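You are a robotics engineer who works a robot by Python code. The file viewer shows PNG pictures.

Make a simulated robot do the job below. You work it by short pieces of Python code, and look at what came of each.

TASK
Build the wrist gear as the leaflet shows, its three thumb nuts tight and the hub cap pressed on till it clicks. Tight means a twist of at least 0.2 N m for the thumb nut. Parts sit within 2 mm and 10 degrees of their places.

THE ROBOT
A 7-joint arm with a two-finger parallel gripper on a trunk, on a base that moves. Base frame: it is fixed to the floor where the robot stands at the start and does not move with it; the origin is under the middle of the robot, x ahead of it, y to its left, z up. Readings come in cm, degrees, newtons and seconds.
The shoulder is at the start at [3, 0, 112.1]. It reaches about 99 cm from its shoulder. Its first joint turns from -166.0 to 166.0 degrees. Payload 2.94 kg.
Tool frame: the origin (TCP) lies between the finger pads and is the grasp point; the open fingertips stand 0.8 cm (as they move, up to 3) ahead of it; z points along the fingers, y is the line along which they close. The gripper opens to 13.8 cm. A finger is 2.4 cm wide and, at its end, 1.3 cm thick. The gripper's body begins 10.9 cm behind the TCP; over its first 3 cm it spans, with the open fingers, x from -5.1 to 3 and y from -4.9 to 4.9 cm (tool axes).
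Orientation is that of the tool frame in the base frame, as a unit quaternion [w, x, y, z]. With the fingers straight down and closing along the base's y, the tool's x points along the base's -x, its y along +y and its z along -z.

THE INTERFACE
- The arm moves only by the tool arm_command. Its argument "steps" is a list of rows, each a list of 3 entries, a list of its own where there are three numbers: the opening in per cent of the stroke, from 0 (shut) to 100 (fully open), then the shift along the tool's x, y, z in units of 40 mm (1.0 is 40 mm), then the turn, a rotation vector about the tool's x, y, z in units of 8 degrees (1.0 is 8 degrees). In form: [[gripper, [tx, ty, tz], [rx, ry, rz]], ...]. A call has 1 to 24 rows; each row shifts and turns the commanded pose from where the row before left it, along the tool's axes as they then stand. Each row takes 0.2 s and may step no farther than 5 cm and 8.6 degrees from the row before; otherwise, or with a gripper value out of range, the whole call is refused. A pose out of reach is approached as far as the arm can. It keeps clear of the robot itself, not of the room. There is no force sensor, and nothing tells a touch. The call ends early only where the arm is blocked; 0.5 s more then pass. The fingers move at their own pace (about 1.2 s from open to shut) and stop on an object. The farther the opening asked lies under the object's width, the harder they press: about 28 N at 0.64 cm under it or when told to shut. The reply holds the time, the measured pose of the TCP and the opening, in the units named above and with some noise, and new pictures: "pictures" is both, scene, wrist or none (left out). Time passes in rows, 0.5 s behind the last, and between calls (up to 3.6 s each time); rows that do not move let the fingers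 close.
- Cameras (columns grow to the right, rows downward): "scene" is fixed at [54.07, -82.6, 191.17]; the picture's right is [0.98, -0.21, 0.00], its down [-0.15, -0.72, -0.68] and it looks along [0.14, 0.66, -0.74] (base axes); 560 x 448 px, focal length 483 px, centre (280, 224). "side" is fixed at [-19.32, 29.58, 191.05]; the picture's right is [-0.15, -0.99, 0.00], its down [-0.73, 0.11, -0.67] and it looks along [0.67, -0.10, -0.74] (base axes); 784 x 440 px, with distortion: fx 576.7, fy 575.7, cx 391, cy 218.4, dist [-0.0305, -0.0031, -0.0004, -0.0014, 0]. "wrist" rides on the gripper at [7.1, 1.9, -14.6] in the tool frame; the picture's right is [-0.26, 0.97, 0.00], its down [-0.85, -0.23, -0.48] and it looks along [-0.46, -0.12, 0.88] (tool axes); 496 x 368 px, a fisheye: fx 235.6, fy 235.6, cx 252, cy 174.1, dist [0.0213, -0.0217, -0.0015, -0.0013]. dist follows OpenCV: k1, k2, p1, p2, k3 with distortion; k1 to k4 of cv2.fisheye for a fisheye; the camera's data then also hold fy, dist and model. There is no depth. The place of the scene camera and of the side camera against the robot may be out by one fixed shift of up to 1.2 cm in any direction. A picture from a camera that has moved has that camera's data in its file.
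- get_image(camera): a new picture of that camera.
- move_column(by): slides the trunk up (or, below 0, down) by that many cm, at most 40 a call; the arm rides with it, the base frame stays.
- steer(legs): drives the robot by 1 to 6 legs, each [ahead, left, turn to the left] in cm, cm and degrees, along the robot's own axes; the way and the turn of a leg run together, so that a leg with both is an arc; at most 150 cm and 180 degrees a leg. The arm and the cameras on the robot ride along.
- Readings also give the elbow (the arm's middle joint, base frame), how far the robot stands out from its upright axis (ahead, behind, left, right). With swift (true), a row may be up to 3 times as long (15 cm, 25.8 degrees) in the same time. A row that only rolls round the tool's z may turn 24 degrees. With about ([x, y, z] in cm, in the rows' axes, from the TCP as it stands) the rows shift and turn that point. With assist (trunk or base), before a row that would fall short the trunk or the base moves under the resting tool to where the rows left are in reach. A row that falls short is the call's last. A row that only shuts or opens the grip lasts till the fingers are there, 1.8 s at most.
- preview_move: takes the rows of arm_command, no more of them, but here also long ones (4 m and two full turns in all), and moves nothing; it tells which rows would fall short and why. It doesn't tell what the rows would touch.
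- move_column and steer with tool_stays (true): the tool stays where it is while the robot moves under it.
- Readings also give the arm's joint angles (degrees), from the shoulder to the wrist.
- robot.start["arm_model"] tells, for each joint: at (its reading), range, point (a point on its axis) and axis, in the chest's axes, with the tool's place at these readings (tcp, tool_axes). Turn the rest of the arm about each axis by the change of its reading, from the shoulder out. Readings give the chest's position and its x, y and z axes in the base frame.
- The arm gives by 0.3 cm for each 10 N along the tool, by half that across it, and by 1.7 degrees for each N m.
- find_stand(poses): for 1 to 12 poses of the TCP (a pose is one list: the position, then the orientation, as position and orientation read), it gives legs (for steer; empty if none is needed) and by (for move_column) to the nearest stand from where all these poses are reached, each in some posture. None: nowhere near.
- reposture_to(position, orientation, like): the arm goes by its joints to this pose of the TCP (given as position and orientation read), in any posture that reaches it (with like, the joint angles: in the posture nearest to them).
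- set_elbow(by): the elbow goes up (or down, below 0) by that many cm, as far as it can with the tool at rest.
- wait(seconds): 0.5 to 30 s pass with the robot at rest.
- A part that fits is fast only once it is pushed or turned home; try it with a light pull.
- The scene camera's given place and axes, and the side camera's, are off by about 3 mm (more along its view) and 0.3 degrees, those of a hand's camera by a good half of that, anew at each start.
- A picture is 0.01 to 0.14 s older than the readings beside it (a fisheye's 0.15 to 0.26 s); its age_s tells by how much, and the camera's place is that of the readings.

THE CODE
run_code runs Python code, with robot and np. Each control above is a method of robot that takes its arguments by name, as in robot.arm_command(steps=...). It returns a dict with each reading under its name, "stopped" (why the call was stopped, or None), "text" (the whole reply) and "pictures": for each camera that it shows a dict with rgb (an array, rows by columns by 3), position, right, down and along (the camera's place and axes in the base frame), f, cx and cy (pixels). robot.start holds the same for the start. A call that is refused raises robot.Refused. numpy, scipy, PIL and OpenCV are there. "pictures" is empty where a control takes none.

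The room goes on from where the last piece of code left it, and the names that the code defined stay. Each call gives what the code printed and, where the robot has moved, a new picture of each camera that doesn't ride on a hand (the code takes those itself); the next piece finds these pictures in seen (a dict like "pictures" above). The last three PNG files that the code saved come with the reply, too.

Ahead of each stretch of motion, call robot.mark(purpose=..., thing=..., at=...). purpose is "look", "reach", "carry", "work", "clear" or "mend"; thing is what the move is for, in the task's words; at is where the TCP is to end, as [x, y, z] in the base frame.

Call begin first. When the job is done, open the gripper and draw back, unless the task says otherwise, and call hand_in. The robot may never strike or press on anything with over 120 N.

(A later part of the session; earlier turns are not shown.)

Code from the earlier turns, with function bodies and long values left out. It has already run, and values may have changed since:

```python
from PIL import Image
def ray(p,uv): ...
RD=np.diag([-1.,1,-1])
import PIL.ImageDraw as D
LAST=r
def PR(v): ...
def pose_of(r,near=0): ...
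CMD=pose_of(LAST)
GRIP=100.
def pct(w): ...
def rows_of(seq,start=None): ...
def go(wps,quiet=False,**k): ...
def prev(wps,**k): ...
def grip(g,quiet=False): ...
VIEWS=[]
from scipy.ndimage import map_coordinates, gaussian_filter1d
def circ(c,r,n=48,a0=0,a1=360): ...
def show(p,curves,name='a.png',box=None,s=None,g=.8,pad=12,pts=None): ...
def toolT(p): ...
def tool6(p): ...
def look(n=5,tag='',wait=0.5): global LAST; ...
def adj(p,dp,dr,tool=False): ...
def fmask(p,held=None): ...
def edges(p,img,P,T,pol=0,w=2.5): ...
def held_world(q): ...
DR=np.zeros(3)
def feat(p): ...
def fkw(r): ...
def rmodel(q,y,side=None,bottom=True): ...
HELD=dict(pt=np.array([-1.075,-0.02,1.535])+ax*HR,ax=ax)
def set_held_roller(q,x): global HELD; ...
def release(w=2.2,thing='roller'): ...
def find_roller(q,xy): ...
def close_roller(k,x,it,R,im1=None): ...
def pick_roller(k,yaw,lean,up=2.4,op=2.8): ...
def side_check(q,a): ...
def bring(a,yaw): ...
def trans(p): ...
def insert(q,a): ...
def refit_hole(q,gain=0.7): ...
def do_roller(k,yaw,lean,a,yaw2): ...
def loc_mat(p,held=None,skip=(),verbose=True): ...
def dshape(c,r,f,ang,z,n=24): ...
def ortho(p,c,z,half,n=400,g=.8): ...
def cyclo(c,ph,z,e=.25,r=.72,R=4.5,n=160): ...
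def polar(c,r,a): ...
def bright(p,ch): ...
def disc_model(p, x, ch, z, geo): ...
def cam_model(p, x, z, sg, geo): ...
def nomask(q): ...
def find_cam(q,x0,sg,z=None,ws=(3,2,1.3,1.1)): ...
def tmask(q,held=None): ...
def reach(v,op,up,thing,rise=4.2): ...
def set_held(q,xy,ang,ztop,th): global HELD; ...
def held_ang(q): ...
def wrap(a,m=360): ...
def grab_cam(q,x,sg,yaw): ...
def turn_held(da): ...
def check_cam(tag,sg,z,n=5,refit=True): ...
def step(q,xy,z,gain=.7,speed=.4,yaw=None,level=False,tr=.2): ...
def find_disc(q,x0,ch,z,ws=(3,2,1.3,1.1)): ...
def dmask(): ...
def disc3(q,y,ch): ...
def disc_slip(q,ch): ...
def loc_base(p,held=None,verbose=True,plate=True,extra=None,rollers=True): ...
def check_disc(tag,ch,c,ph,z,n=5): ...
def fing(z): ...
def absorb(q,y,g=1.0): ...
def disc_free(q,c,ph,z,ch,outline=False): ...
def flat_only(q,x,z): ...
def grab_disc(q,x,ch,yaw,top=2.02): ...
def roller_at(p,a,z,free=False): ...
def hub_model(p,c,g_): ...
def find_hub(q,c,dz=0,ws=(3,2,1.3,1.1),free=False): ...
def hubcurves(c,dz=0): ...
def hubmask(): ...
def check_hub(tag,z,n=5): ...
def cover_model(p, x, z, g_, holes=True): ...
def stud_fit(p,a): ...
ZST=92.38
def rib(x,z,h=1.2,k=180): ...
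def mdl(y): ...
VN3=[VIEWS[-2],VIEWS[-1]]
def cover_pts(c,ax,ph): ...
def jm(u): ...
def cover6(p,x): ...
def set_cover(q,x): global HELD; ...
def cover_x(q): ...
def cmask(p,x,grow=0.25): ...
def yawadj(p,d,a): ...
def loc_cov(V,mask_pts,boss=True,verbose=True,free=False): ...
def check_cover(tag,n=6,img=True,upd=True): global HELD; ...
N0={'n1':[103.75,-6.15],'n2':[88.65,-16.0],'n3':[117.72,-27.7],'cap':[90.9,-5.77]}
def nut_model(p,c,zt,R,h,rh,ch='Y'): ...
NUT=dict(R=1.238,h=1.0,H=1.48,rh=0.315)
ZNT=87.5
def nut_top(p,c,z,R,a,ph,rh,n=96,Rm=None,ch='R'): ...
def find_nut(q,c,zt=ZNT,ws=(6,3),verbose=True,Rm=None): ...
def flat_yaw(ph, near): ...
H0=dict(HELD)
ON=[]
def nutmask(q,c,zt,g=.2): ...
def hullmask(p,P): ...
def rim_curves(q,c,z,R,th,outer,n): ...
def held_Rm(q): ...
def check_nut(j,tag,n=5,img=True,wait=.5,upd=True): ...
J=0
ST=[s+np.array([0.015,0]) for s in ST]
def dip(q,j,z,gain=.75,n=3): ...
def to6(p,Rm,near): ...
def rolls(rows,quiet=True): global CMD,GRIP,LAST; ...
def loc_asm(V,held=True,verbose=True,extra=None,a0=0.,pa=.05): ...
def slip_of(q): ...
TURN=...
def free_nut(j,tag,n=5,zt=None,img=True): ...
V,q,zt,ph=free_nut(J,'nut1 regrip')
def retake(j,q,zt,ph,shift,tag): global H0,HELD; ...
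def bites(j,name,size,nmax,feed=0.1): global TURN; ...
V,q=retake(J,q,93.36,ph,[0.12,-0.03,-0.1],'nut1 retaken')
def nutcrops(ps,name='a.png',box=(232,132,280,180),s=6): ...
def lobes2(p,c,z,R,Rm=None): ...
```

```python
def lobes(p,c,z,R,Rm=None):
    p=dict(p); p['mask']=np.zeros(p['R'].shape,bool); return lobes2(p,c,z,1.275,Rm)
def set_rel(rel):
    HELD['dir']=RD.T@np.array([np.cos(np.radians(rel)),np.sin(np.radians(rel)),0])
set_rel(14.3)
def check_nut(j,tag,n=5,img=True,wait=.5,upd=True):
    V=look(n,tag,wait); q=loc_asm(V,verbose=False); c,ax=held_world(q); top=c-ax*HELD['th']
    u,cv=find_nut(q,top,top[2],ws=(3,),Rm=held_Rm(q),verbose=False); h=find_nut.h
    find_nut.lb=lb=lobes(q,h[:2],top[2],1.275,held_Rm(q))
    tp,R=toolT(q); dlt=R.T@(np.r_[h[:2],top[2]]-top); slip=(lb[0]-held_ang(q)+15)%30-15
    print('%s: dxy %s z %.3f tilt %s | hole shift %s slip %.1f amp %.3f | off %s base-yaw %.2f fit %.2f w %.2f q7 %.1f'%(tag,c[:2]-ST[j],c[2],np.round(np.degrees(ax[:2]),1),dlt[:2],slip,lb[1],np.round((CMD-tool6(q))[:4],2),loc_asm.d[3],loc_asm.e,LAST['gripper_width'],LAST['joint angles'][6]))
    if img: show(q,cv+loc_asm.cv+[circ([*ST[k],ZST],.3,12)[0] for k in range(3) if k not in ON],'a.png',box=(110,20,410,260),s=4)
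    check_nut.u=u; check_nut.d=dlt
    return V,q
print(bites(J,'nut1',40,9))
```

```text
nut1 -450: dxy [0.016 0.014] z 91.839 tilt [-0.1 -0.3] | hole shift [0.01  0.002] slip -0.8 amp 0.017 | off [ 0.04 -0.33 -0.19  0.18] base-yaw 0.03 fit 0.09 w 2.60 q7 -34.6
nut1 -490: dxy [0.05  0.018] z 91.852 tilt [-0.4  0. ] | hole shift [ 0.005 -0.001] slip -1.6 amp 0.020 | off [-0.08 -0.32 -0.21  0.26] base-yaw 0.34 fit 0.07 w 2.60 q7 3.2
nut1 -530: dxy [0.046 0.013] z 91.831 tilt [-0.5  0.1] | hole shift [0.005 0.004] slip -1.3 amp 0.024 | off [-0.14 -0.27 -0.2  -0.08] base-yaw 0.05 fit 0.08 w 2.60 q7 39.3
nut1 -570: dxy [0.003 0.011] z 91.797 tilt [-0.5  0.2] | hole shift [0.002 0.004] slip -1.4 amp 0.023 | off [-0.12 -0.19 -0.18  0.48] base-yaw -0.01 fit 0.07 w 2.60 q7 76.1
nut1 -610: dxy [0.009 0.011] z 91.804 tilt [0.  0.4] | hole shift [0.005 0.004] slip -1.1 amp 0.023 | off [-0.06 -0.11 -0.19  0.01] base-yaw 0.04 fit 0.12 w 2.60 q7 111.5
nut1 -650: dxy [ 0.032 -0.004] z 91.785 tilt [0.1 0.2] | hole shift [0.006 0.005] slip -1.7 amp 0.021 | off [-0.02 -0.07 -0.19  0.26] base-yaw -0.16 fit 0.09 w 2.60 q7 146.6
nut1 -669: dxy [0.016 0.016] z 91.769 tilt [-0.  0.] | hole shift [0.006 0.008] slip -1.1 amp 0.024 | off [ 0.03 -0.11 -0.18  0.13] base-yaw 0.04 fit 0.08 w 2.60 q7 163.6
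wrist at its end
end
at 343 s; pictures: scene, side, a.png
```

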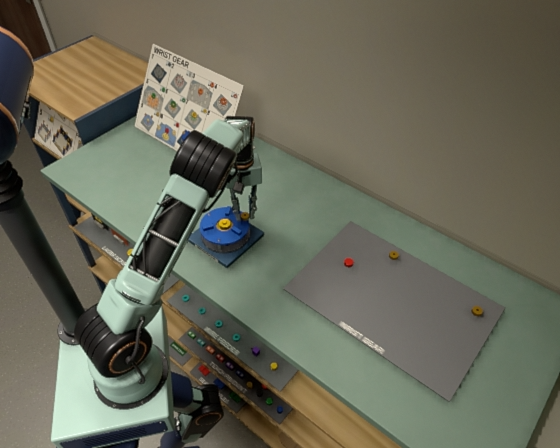

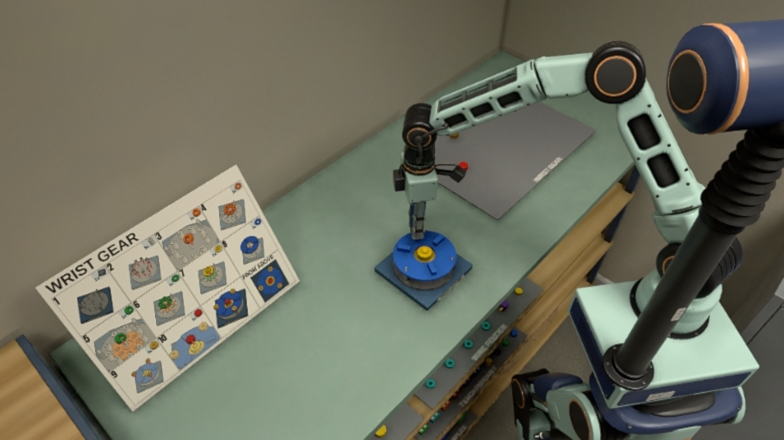

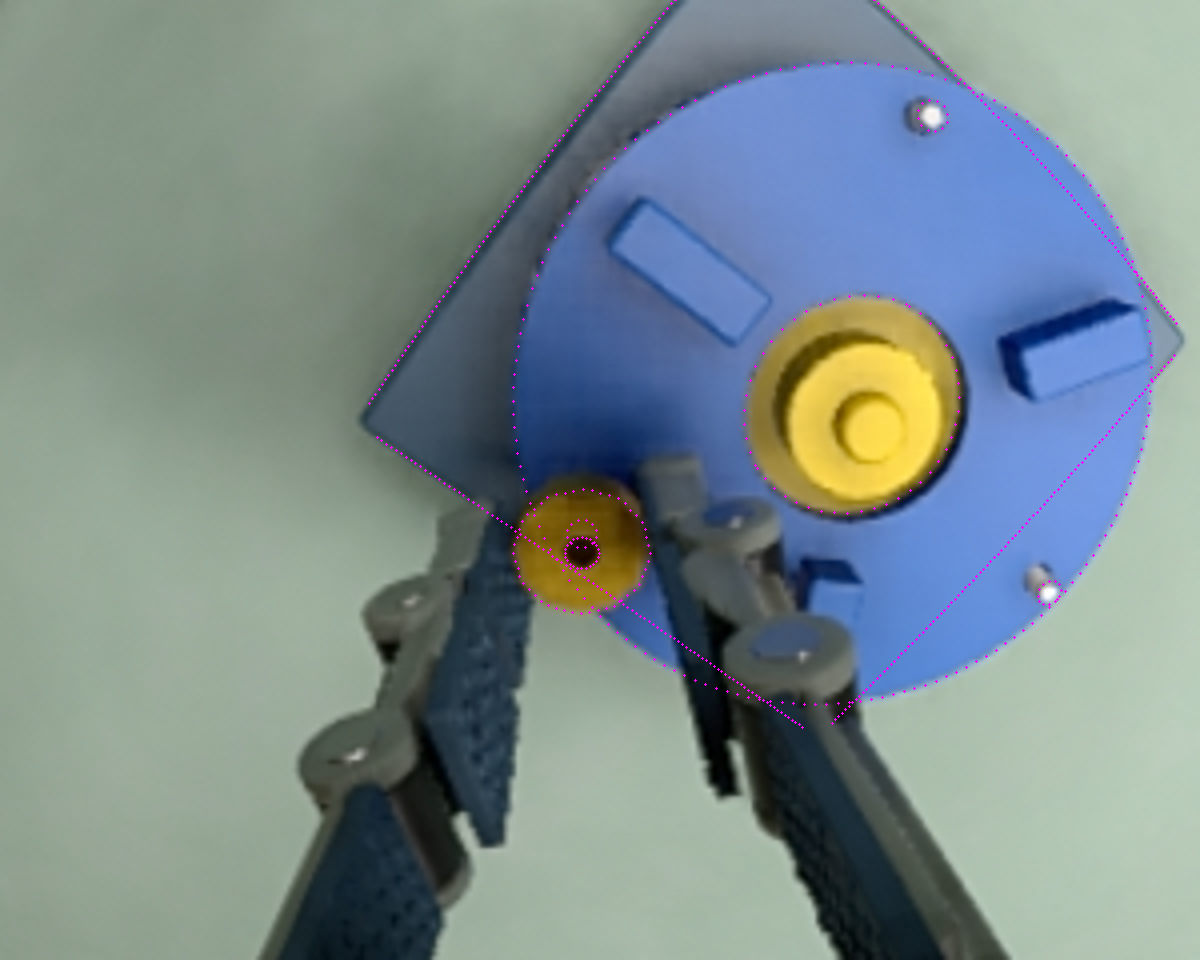

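```python
def unwind(deg=330,shift=None,op=3.5):
    grip(pct(op),True)
    n=int(np.ceil((deg-21)/23.5))
    rolls([(-7,shift,None)]+[(-(deg-21)/n,None,None)]*n+[(-14,None,None)],True)
def close_on(j,zt,tag,rel=None):
    global H0
    grip(pct(1.6),True)
    V=look(4,tag); ON.append(j)
    try: q=loc_asm(V,held=False,verbose=False)
    finally: ON.pop()
    u,cv=find_nut(q,ST[j],zt,ws=(3,),verbose=False); h=find_nut.h; lb=lobes(q,h[:2],zt,1.275)
    set_held(q,h,lb[0],zt,NUT['H']); H0=dict(HELD); print(tag,'phase %.1f rel %.1f amp %.3f'%(lb[0],(lb[0]-tool6(q)[3])%30,lb[1]),'dxy',h[:2]-ST[j],'off',CMD-tool6(q),'w',LAST['gripper_width'],'q7',LAST['joint angles'][6])
    return V,q
zt=held_world(bites.q)[0][2]+NUT['H']
unwind(330,[0,0.03,0.03]); V,q=close_on(J,zt,'nut1 take3')
print(bites(J,'nut1',40,9))
```

```text
held {'pt': array([-0.036, -0.047,  3.146]), 'ax': array([ 0.002, -0.005,  1.   ]), 'dir': array([-0.698, -0.716, -0.002]), 'th': 1.48}
nut1 take3 phase 14.9 rel 14.2 amp 0.027 dxy [0.027 0.029] off [ 0.041 -0.176 -0.078 -0.092 -0.241 -0.333] w 2.61 q7 -141.3
nut1 -709: dxy [0.023 0.007] z 91.766 tilt [ 0.2 -0.2] | hole shift [ 0.    -0.002] slip -0.7 amp 0.025 | off [ 0.06 -0.2  -0.09  0.52] base-yaw 0.03 fit 0.11 w 2.61 q7 -101.8
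nut1 -749: dxy [0.029 0.005] z 91.749 tilt [-0.  -0.3] | hole shift [-0.007 -0.006] slip -0.7 amp 0.023 | off [ 0.02 -0.23 -0.08  0.17] base-yaw 0.07 fit 0.09 w 2.61 q7 -63.5
nut1 -789: dxy [0.024 0.005] z 91.720 tilt [-0.3 -0.3] | hole shift [-0.003 -0.011] slip -1.4 amp 0.024 | off [-0.03 -0.24 -0.06  0.24] base-yaw 0.08 fit 0.09 w 2.61 q7 -25.3
nut1 -829: dxy [0.043 0.01 ] z 91.747 tilt [-0.5 -0.4] | hole shift [-0.002 -0.012] slip -2.0 amp 0.024 | off [-0.09 -0.23 -0.1   0.45] base-yaw 0.08 fit 0.07 w 2.61 q7 12.0
nut1 -869: dxy [ 0.007 -0.023] z 91.697 tilt [-0.4  0.4] | hole shift [-0.    -0.012] slip -1.4 amp 0.024 | off [-0.06 -0.12 -0.06  0.39] base-yaw -0.16 fit 0.13 w 2.61 q7 48.6
nut1 -909: dxy [0.03  0.002] z 91.724 tilt [-0.2  0.4] | hole shift [-0.    -0.004] slip -1.8 amp 0.023 | off [-0.06 -0.12 -0.1   0.19] base-yaw -0.20 fit 0.11 w 2.61 q7 84.3
nut1 -949: dxy [ 0.026 -0.01 ] z 91.711 tilt [0.1 0.4] | hole shift [-0.005  0.001] slip -1.0 amp 0.025 | off [-0.01 -0.08 -0.1   0.47] base-yaw -0.22 fit 0.11 w 2.61 q7 119.9
nut1 -989: dxy [0.026 0.017] z 91.674 tilt [ 0.1 -0.2] | hole shift [ 0.003 -0.003] slip -0.6 amp 0.019 | off [ 0.02 -0.15 -0.07  0.32] base-yaw -0.03 fit 0.09 w 2.61 q7 155.2
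wrist at its end
end
at 362 s; pictures: scene, side, a.png
```

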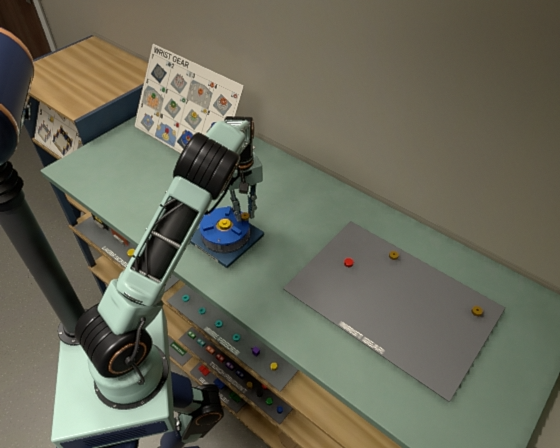

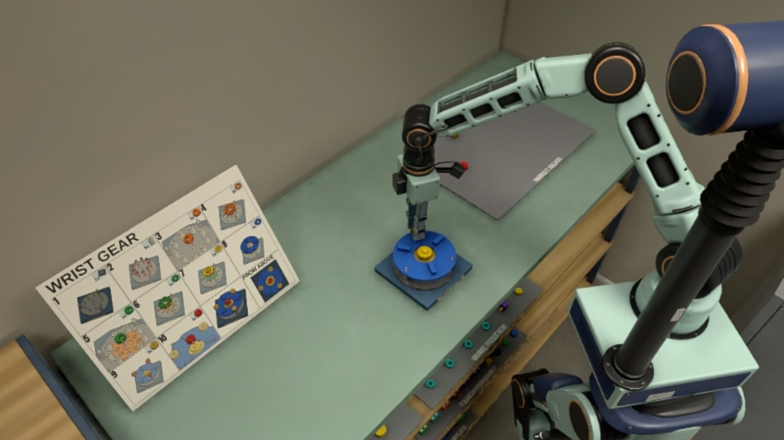

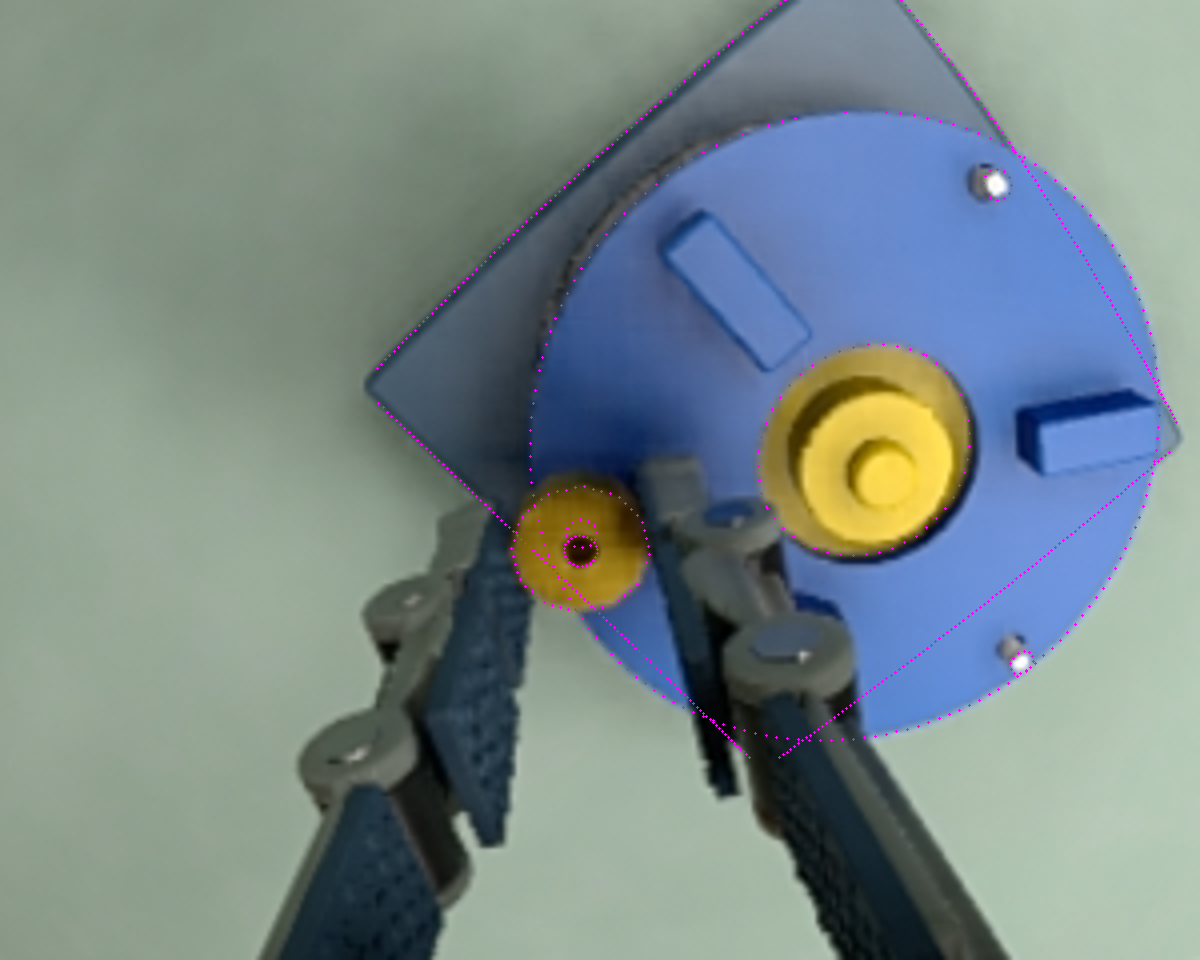

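```python
zt=held_world(bites.q)[0][2]+NUT['H']+0.02
unwind(330,[0,0.0,0.0]); V,q=close_on(J,zt,'nut1 take4')
print(bites(J,'nut1',40,9))
```

```text
held {'pt': array([-0.108, -0.036,  3.204]), 'ax': array([ 0.   , -0.003,  1.   ]), 'dir': array([-0.684, -0.73 , -0.002]), 'th': 1.48}
nut1 take4 phase 23.8 rel 13.1 amp 0.020 dxy [0.003 0.013] off [ 0.079 -0.087 -0.15  -0.053 -0.168 -0.174] w 2.6 q7 -151.0
nut1 -1029: dxy [0.003 0.001] z 91.693 tilt [-0.1 -0. ] | hole shift [0.001 0.002] slip 0.1 amp 0.020 | off [ 0.12 -0.14 -0.16  0.14] base-yaw 0.02 fit 0.09 w 2.60 q7 -112.0
nut1 -1069: dxy [0.013 0.024] z 91.679 tilt [-0.1  0. ] | hole shift [-0.    -0.002] slip -0.4 amp 0.023 | off [ 0.1  -0.24 -0.16  0.28] base-yaw 0.02 fit 0.12 w 2.60 q7 -73.0
nut1 -1109: dxy [0.026 0.018] z 91.640 tilt [-0.4 -0.3] | hole shift [-0.01  -0.006] slip -0.3 amp 0.026 | off [ 0.02 -0.3  -0.13  0.41] base-yaw 0.05 fit 0.08 w 2.60 q7 -34.7
nut1 -1149: dxy [0.063 0.032] z 91.658 tilt [-0.2  0.2] | hole shift [-0.001 -0.005] slip -1.0 amp 0.028 | off [-0.08 -0.3  -0.16  0.21] base-yaw 0.09 fit 0.08 w 2.60 q7 3.1
nut1 -1189: dxy [ 0.058 -0.009] z 91.648 tilt [-0.3  0. ] | hole shift [-0.007 -0.006] slip -0.7 amp 0.026 | off [-0.14 -0.22 -0.16  0.2 ] base-yaw -0.11 fit 0.13 w 2.60 q7 39.4
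nut1 -1229: dxy [ 0.023 -0.003] z 91.607 tilt [-0.4  0.2] | hole shift [-0.008 -0.004] slip -0.7 amp 0.028 | off [-0.14 -0.14 -0.13  0.1 ] base-yaw 0.07 fit 0.07 w 2.60 q7 76.0
nut1 -1269: dxy [ 0.02  -0.016] z 91.605 tilt [0.2 0.1] | hole shift [-0.004 -0.006] slip -0.6 amp 0.025 | off [-0.07 -0.07 -0.14  0.42] base-yaw -0.09 fit 0.09 w 2.60 q7 112.2
nut1 -1309: dxy [ 0.025 -0.009] z 91.587 tilt [-0.1  0.2] | hole shift [-0.013 -0.005] slip -0.3 amp 0.027 | off [-0.02 -0.04 -0.13  0.31] base-yaw -0.16 fit 0.09 w 2.60 q7 146.9
nut1 -1328: dxy [0.005 0.002] z 91.589 tilt [0.1 0. ] | hole shift [-0.009 -0.   ] slip -0.4 amp 0.023 | off [ 0.04 -0.06 -0.14  0.22] base-yaw 0.02 fit 0.09 w 2.60 q7 163.7
more
at 381 s; pictures: scene, side, a.png
```

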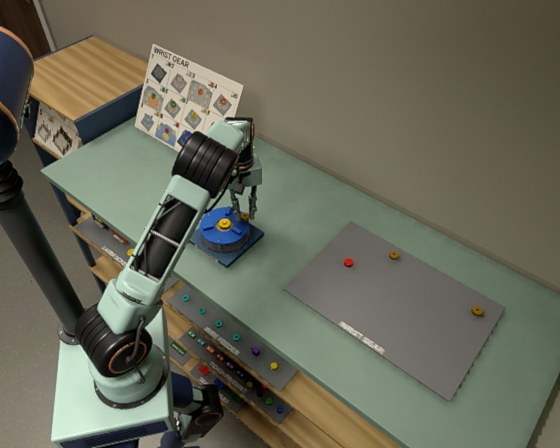

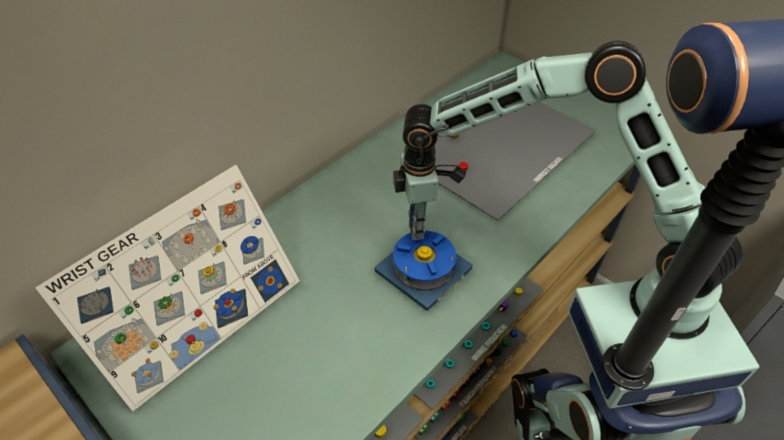

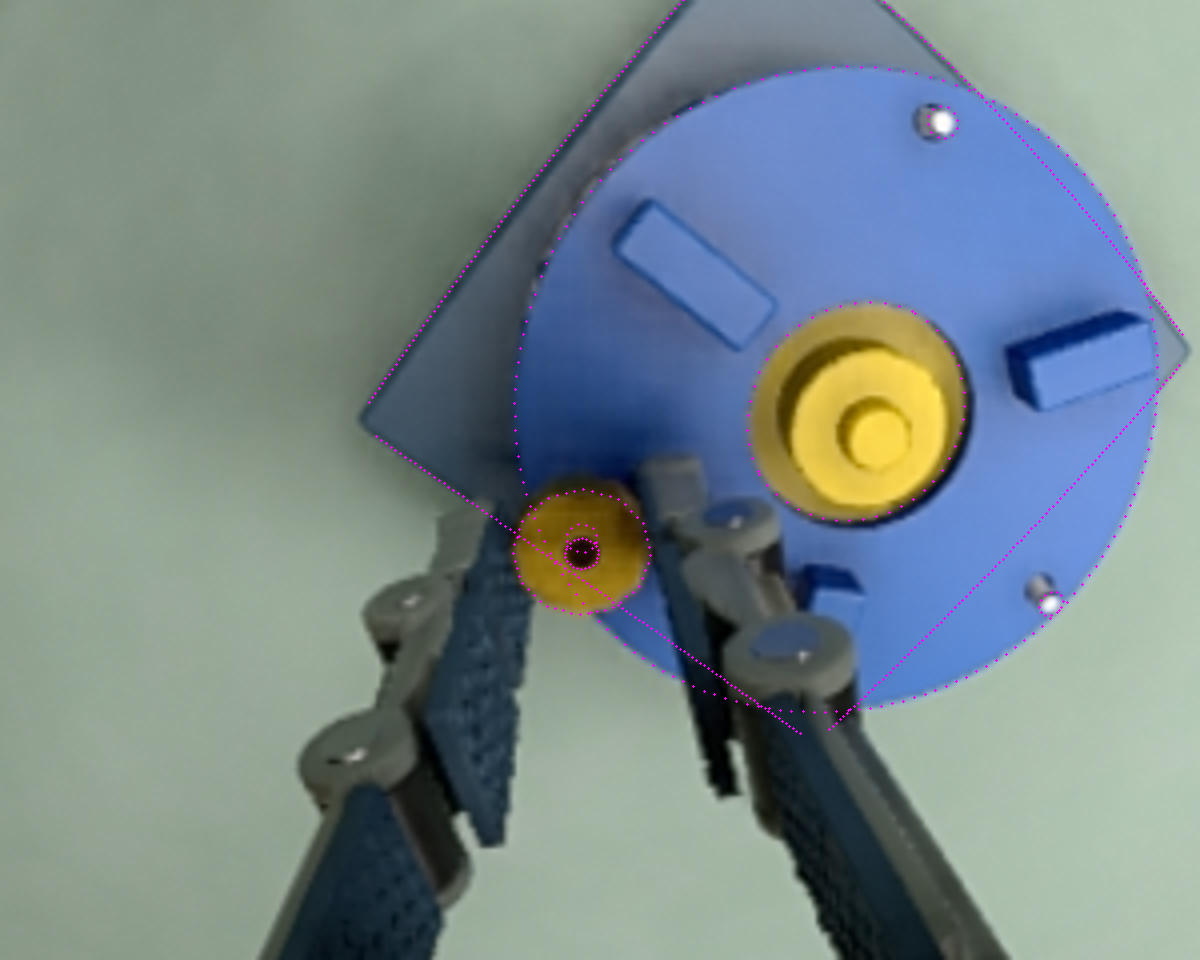

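```python
zt=held_world(bites.q)[0][2]+NUT['H']+0.02
unwind(330,[0,0.0,0.0]); V,q=close_on(J,zt,'nut1 take5')
print(bites(J,'nut1',40,9))
```

```text
held {'pt': array([-0.122, -0.03 ,  3.16 ]), 'ax': array([-0.001, -0.005,  1.   ]), 'dir': array([-0.687, -0.726, -0.004]), 'th': 1.48}
nut1 take5 phase 15.1 rel 13.4 amp 0.020 dxy [0.004 0.006] off [ 0.084 -0.074 -0.115 -0.167 -0.096 -0.345] w 2.59 q7 -142.1
nut1 -1368: dxy [-0.012  0.016] z 91.620 tilt [ 0.1 -0.1] | hole shift [-0.005  0.001] slip -0.7 amp 0.024 | off [ 0.16 -0.16 -0.14  0.34] base-yaw -0.05 fit 0.11 w 2.59 q7 -102.5
nut1 -1408: dxy [0.01 0.04] z 91.593 tilt [-0.3 -0.3] | hole shift [-0.01  -0.008] slip -0.5 amp 0.026 | off [ 0.11 -0.28 -0.12  0.2 ] base-yaw 0.04 fit 0.11 w 2.59 q7 -64.1
nut1 -1448: dxy [0.023 0.034] z 91.571 tilt [-0.3  0. ] | hole shift [-0.006 -0.009] slip -1.0 amp 0.024 | off [ 0.03 -0.31 -0.11  0.03] base-yaw 0.01 fit 0.09 w 2.59 q7 -26.0
nut1 -1488: dxy [0.066 0.037] z 91.597 tilt [-0.3  0.2] | hole shift [-0.004 -0.01 ] slip -1.0 amp 0.025 | off [-0.09 -0.31 -0.15  0.2 ] base-yaw 0.07 fit 0.07 w 2.59 q7 11.8
nut1 -1528: dxy [ 0.049 -0.019] z 91.551 tilt [-0.5  0.3] | hole shift [-0.018 -0.007] slip -1.5 amp 0.024 | off [-0.15 -0.2  -0.11  0.34] base-yaw -0.12 fit 0.15 w 2.59 q7 48.2
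nut1 -1568: dxy [-0.046 -0.014] z 91.546 tilt [-0.1  0.3] | hole shift [ 0.076 -0.027] slip -12.5 amp 0.023 | off [-0.06 -0.13 -0.12  0.03] base-yaw -0.08 fit 0.09 w 2.52 q7 84.7
stop
stop
at 396 s; pictures: scene, side, a.png
```

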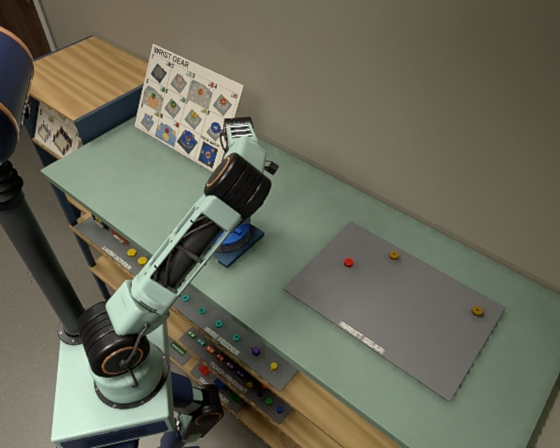

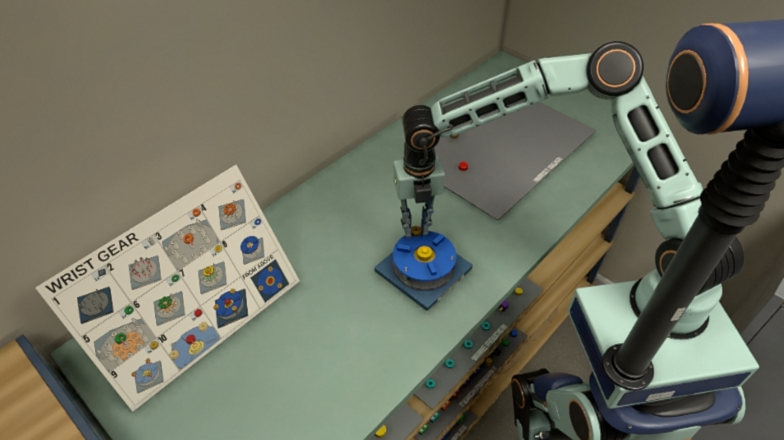

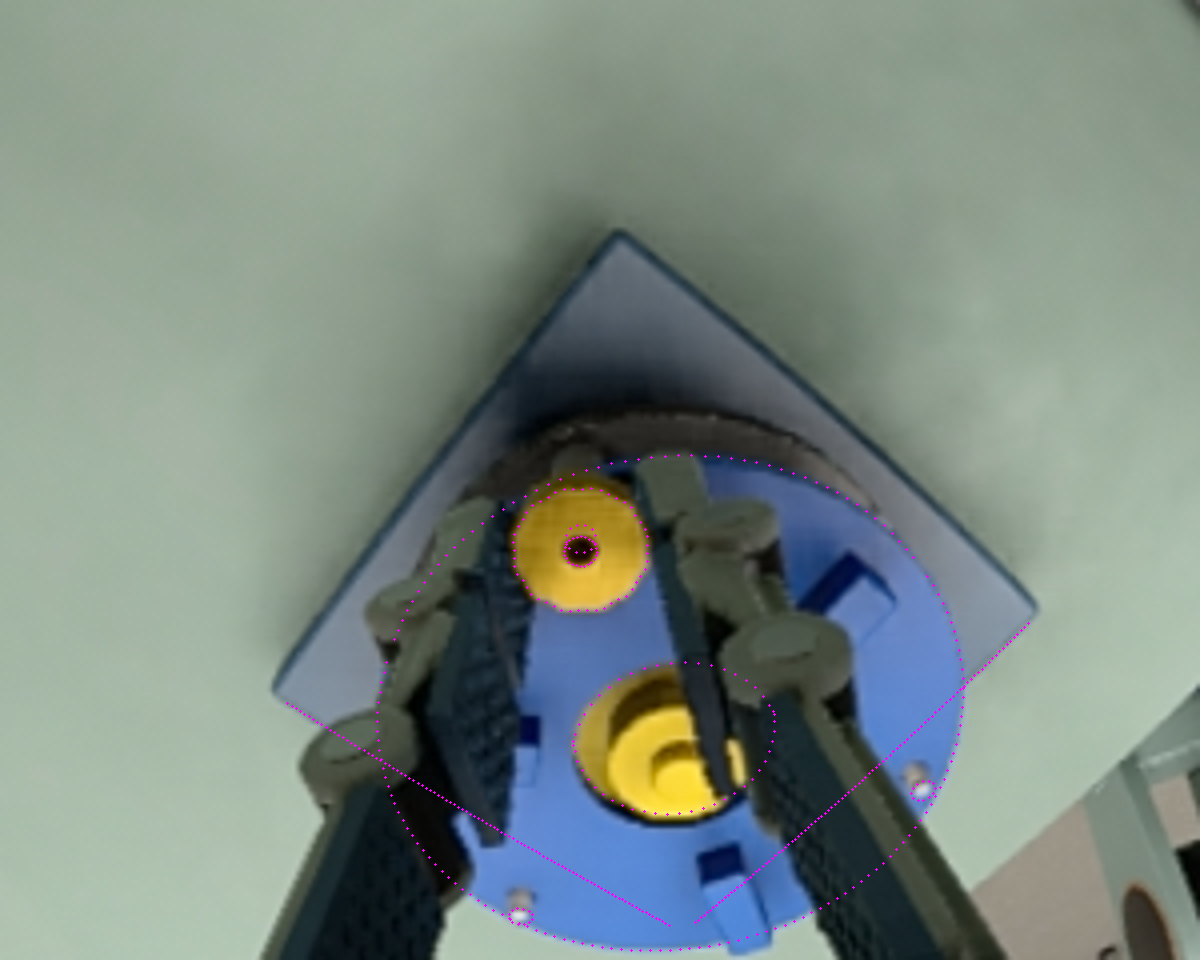

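```python
def reg_yaw(a,b):
    """turn of the camera about the vertical between two views, from the assembly's outline"""
    return tool6(a)[3]-tool6(b)[3]
ph_a=find_nut.lb[0]; qa=bites.q
rolls([(5,None,None),(5,None,None),(4,None,None)])
V,q=check_nut(J,'nut1 extra',n=8,wait=0); print('nut phase in world',ph_a,'->',find_nut.lb[0]); VA=V; print([ (k,LAST[k]) for k in ('joint angles',)], pose_of(LAST,CMD[3])-CMD)
nutcrops(VIEWS[-3:],'b.png')
```

```text
nut1 extra: dxy [-0.124  0.009] z 91.500 tilt [-0.3  0.2] | hole shift [ 0.088 -0.036] slip -5.5 amp 0.026 | off [ 0.01 -0.13 -0.07 -3.54] base-yaw 2.98 fit 0.13 w 2.60 q7 96.4
nut phase in world 2.377829058654681 -> 28.988201810272965
[('joint angles', [-19.0, 47.7, 54.9, 90.9, 138.0, -64.2, 96.4])] [-0.099  0.005  0.083  0.68   0.211 -0.009]
at 397 s; pictures: scene, side, a.png, b.png
```

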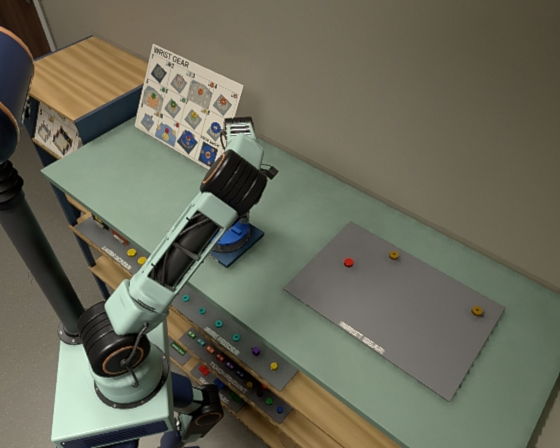

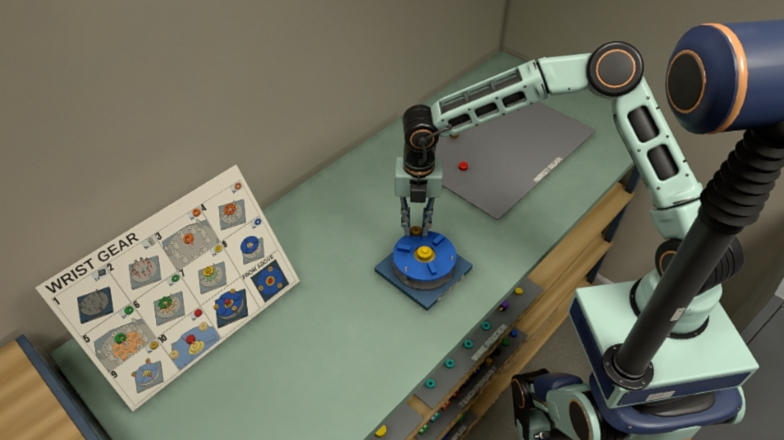

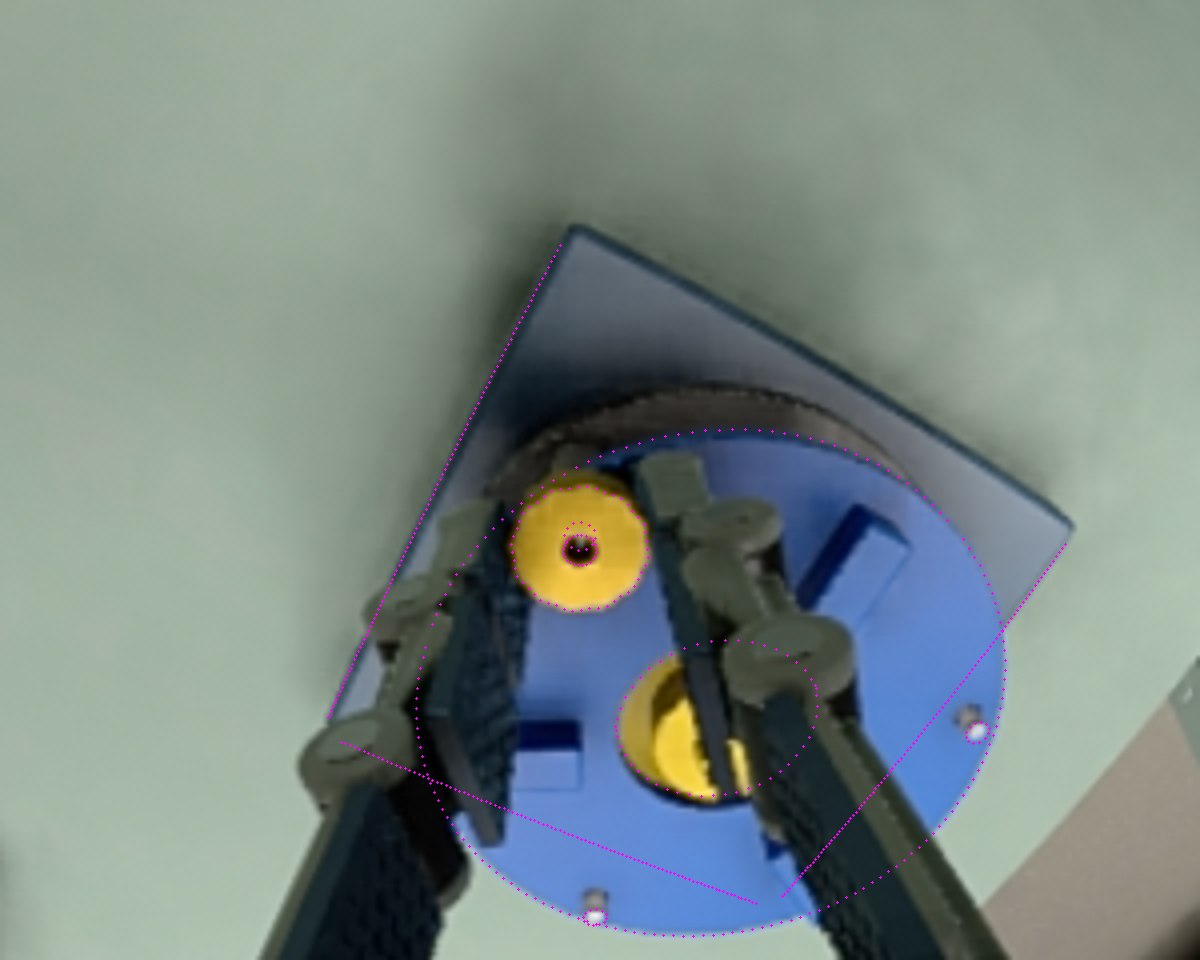

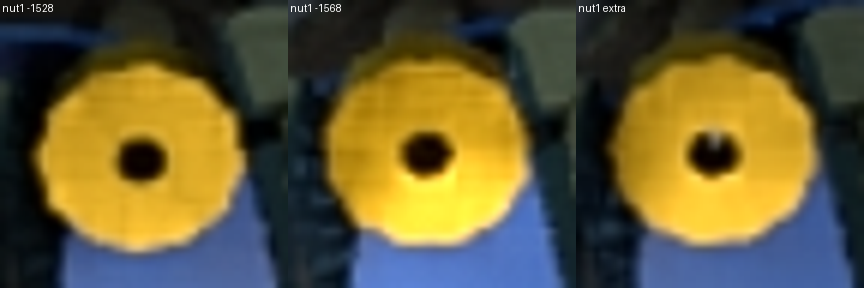

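```python
V,q=check_nut(J,'nut1 extra rest',n=8,wait=0.5); print('nut phase in world',ph_a,'->',find_nut.lb[0]); VA=V; qA=q; print(LAST['joint angles'], pose_of(LAST,CMD[3])-CMD)
nutcrops(VIEWS[-4:],'b.png')
```

```text
nut1 extra rest: dxy [-0.095 -0.008] z 91.540 tilt [-0.2  0.3] | hole shift [ 0.088 -0.017] slip -3.2 amp 0.026 | off [-0.01 -0.11 -0.11 -0.34] base-yaw 0.00 fit 0.15 w 2.60 q7 96.6
nut phase in world 2.377829058654681 -> 28.064132705661056
[-19.0, 47.7, 54.9, 90.9, 138.1, -64.2, 96.6] [-0.099  0.005  0.083  0.439  0.325  0.004]
at 398 s; pictures: scene, side, a.png, b.png
```

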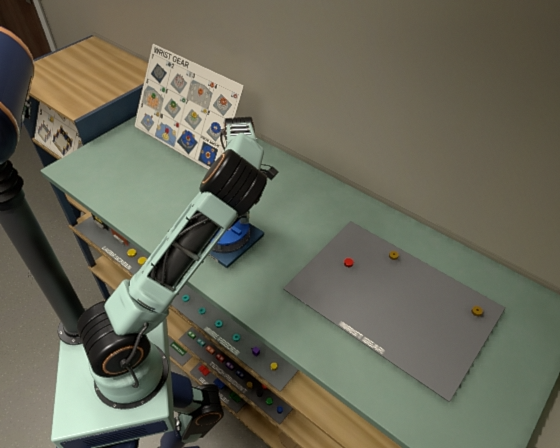

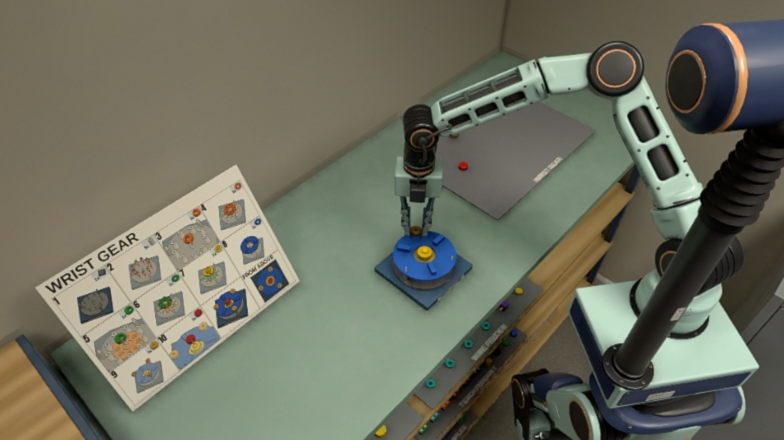

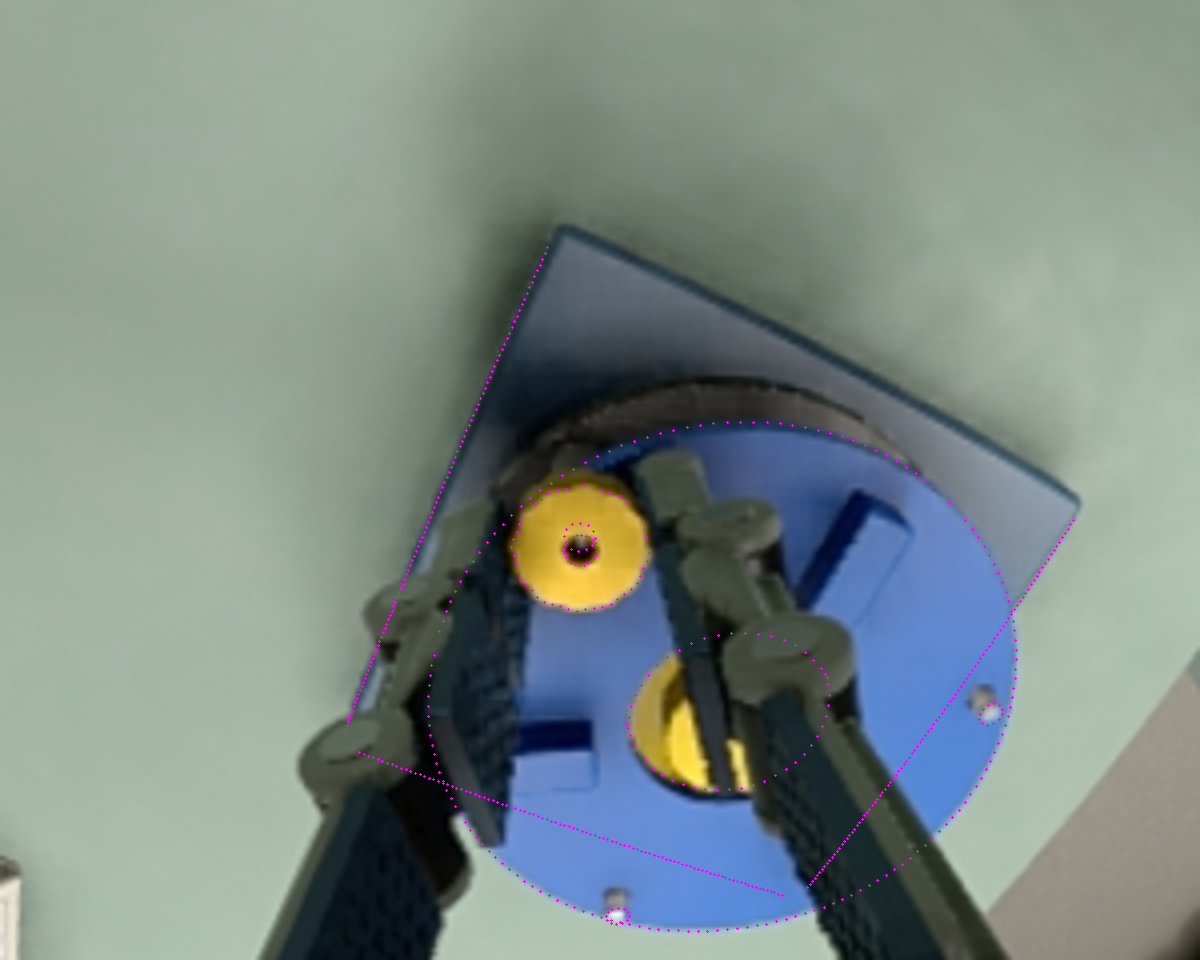

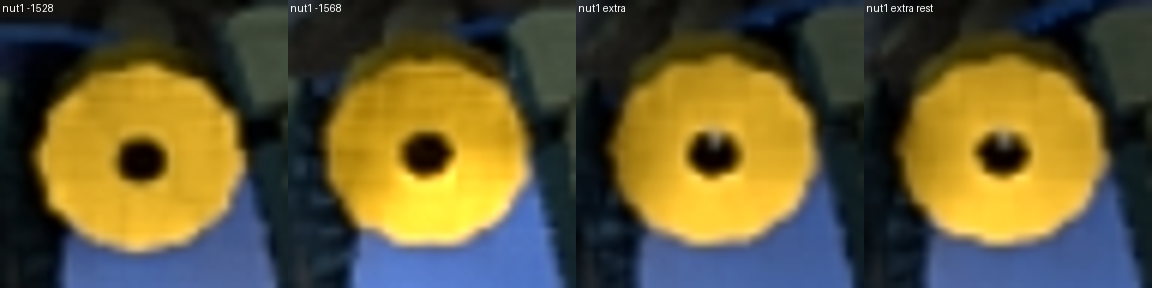

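```python
release(3.6,'thumb nut')
V,q,zt,ph=free_nut(J,'nut1 done',n=8,zt=93.05); print('phase',lobes(q,find_nut.h[:2],zt,1.275)[:2])
print('spring-back: camera %.2f'%(tool6(qA)[3]-tool6(q)[3]),'reading',pose_of(VA['r'],CMD[3])[3]-pose_of(LAST,CMD[3])[3],VA['r']['joint angles'],LAST['joint angles'])
ON.append(J); ZT1=zt
```

```text
loc_asm [ 0.12   0.309  0.039 -0.184] med 0.134 n 158 [66, 76, 16]
nut1 done: top 92.999 R 1.288 dxy [-0.001 -0.002] phase 27.8 amp 0.028 | in tool [-0.118 -0.195  1.739] flat-off -4.5 | off [-0.053  0.047 -0.152  0.259 -0.006  0.077] q7 97.3
phase (np.float64(27.743891036262802), np.float64(0.028321671002224682))
spring-back: camera 0.60 reading 0.4553059784107063 [-19.0, 47.7, 54.9, 90.9, 138.1, -64.2, 96.6] [-19.0, 47.4, 54.7, 91.2, 138.0, -64.0, 97.3]
at 399 s; pictures: scene, side, a.png
```

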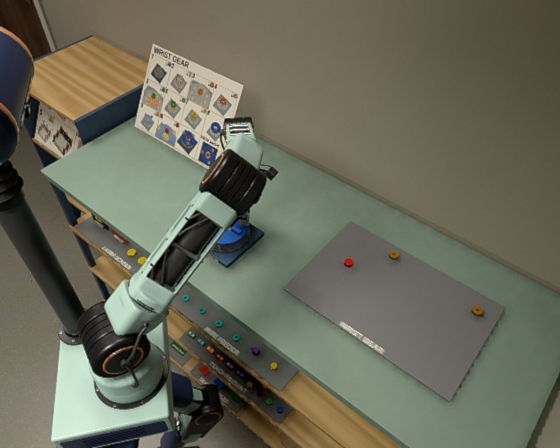

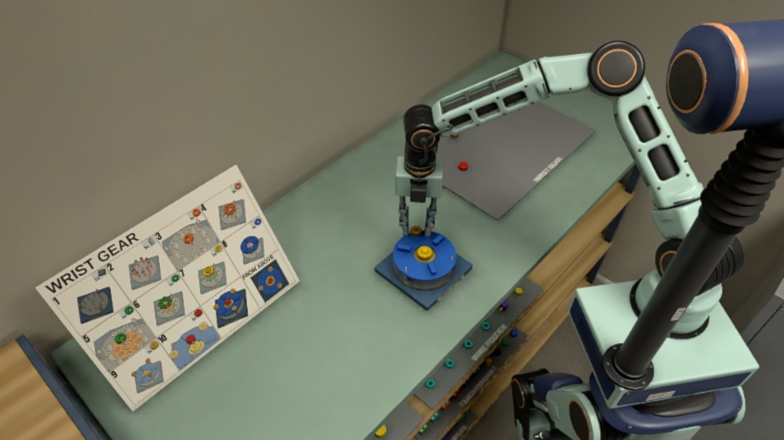

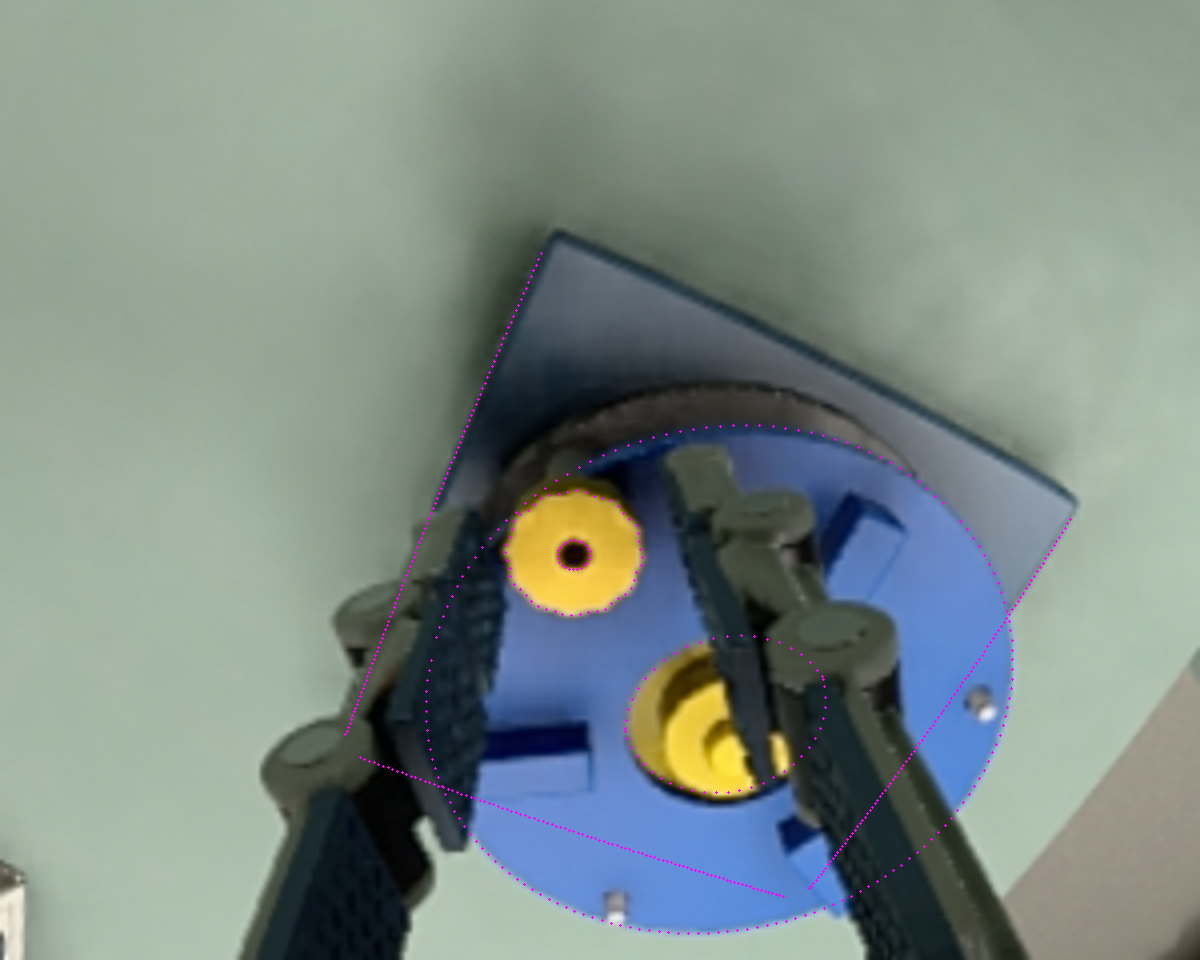

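```python
NUT['H']=1.45
for p in VN3:
    feat(p); W=dict(p); W['mask']=np.zeros(p['R'].shape,bool); qq=adj(W,np.zeros(3),DR)
    for k in ('n1','n3'):
        u,cv=find_nut(qq,N0[k],verbose=False); print(p['tag'],k,u,find_nut.lb[:2])
def grasp_pose(c,yaw,lean,dep,o=0.):
    v=np.array([0,0,0,yaw,lean,0.]); Rm=PR(v); dirh=np.array([np.cos(np.radians(yaw)),np.sin(np.radians(yaw)),0])
    F=np.r_[c[:2],ZNT-dep]+o*dirh*np.sign(lean); v[:3]=F-2.67*Rm[:,2]; return v
def snap(ph,near): return near+((ph-near+15)%30-15)
for yaw in (-175,-160,-145):
  for lean in (-10,-12,-14,-16):
    v=grasp_pose(N0['n1'],yaw,lean,.8); w_=v[:3]-29.9*PR(v)[:,2]+2.67*0
    r=robot.preview_move(steps=rows_of([(CMD+[0,0,4,0,0,0],GRIP),(v+[0,0,3,0,0,0],GRIP),(v+[0.3,0,0,0,0,0],GRIP)])); print(yaw,lean,r['text'][:110])
```

```text
cover hover2 n1 [103.957  -6.625   1.267   0.306] (np.float64(18.565033502905116), np.float64(0.023026572564681026))
cover hover2 n3 [117.861 -28.14    1.265   0.322] (np.float64(1.3008417756464314), np.float64(0.023808474011471265))
cover low n1 [103.996  -6.706   1.266   0.309] (np.float64(18.898889144095726), np.float64(0.0235996232483436))
cover low n3 [117.93  -28.187   1.264   0.32 ] (np.float64(1.108682201567338), np.float64(0.02385478225508469))
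cover lifted n1 [103.895  -6.576   1.279   0.302] (np.float64(19.768614967641987), np.float64(0.021511818657017116))
cover lifted n3 [117.915 -28.21    1.271   0.327] (np.float64(0.6464974018239088), np.float64(0.023270669244980238))
-175 -10 every row is in reach
-175 -12 every row is in reach
-175 -14 every row is in reach
-175 -16 every row is in reach
-160 -10 every row is in reach
-160 -12 every row is in reach
-160 -14 every row is in reach
-160 -16 every row is in reach
-145 -10 every row is in reach
-145 -12 every row is in reach
-145 -14 every row is in reach
-145 -16 every row is in reach
at 399 s; pictures: scene, side
```

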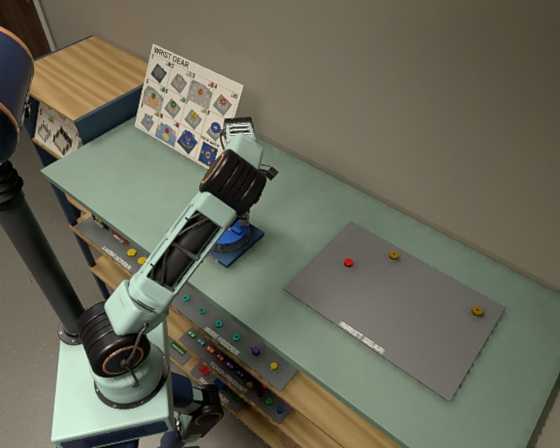

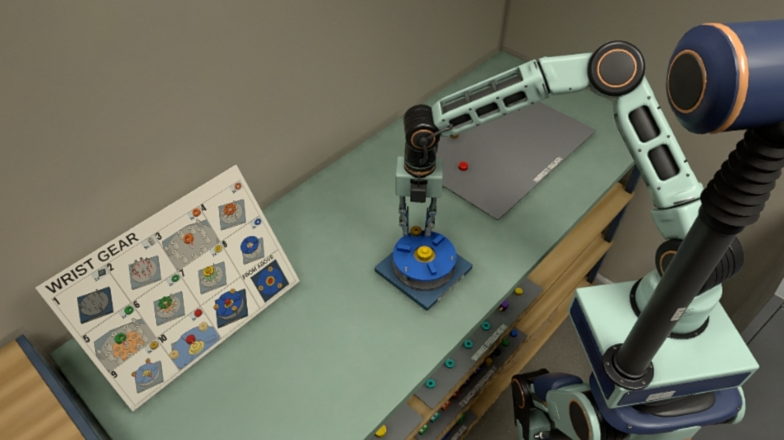

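```python
N0.update(n1=[103.95,-6.5],n3=[117.9,-28.1])
yw=snap(19.0,-160); v=grasp_pose(N0['n1'],yw,-12,.8,0.1); print(CMD,v)
wps=reach(v,3.9,1.7,'thumb nut',rise=3.2); 
wps[-1]=(wps[-1][0]+[-0.15,0.1,-0.1,0,0,0],None,2.0)
prev(wps); go(wps)
V=look(5,'n1 hover'); feat(V); V['mask']=fmask(V,None); q=adj(V,np.zeros(3),DR)
u,cv=find_nut(q,N0['n1']); tp,R=toolT(q); print(tool6(q),'nut in tool',R.T@(np.r_[u[:2],ZNT]-tp))
show(q,cv,'a.png',box=(170,70,350,230),s=6)
```

```text
[  65.239   11.655   94.587 -192.5      0.005    0.146] [ 103.52    -6.648   89.312 -161.     -12.       0.   ]
15 rows; every row is in reach
t 402.4 meas [ 103.44    -6.73    91.25  -161.234  -11.969    0.116] err [-0.13  -0.082  0.094 -0.234  0.031  0.116] w 3.8 q [-2.6, 71.3, 53.5, 45.1, 125.1, -68.9, 20.7] chest [31.64, -32.65, 112.12]
nut [103.915  -6.51    1.275   0.312] med 0.171 n 119 hole-rim [-0.023  0.017] lobes ph 19.0 amp 0.023 R 1.275 n 495
[ 103.484   -6.868   91.138 -161.326  -12.007    0.16 ] nut in tool [-0.245 -0.212  3.667]
at 403 s; pictures: scene, side, a.png
```

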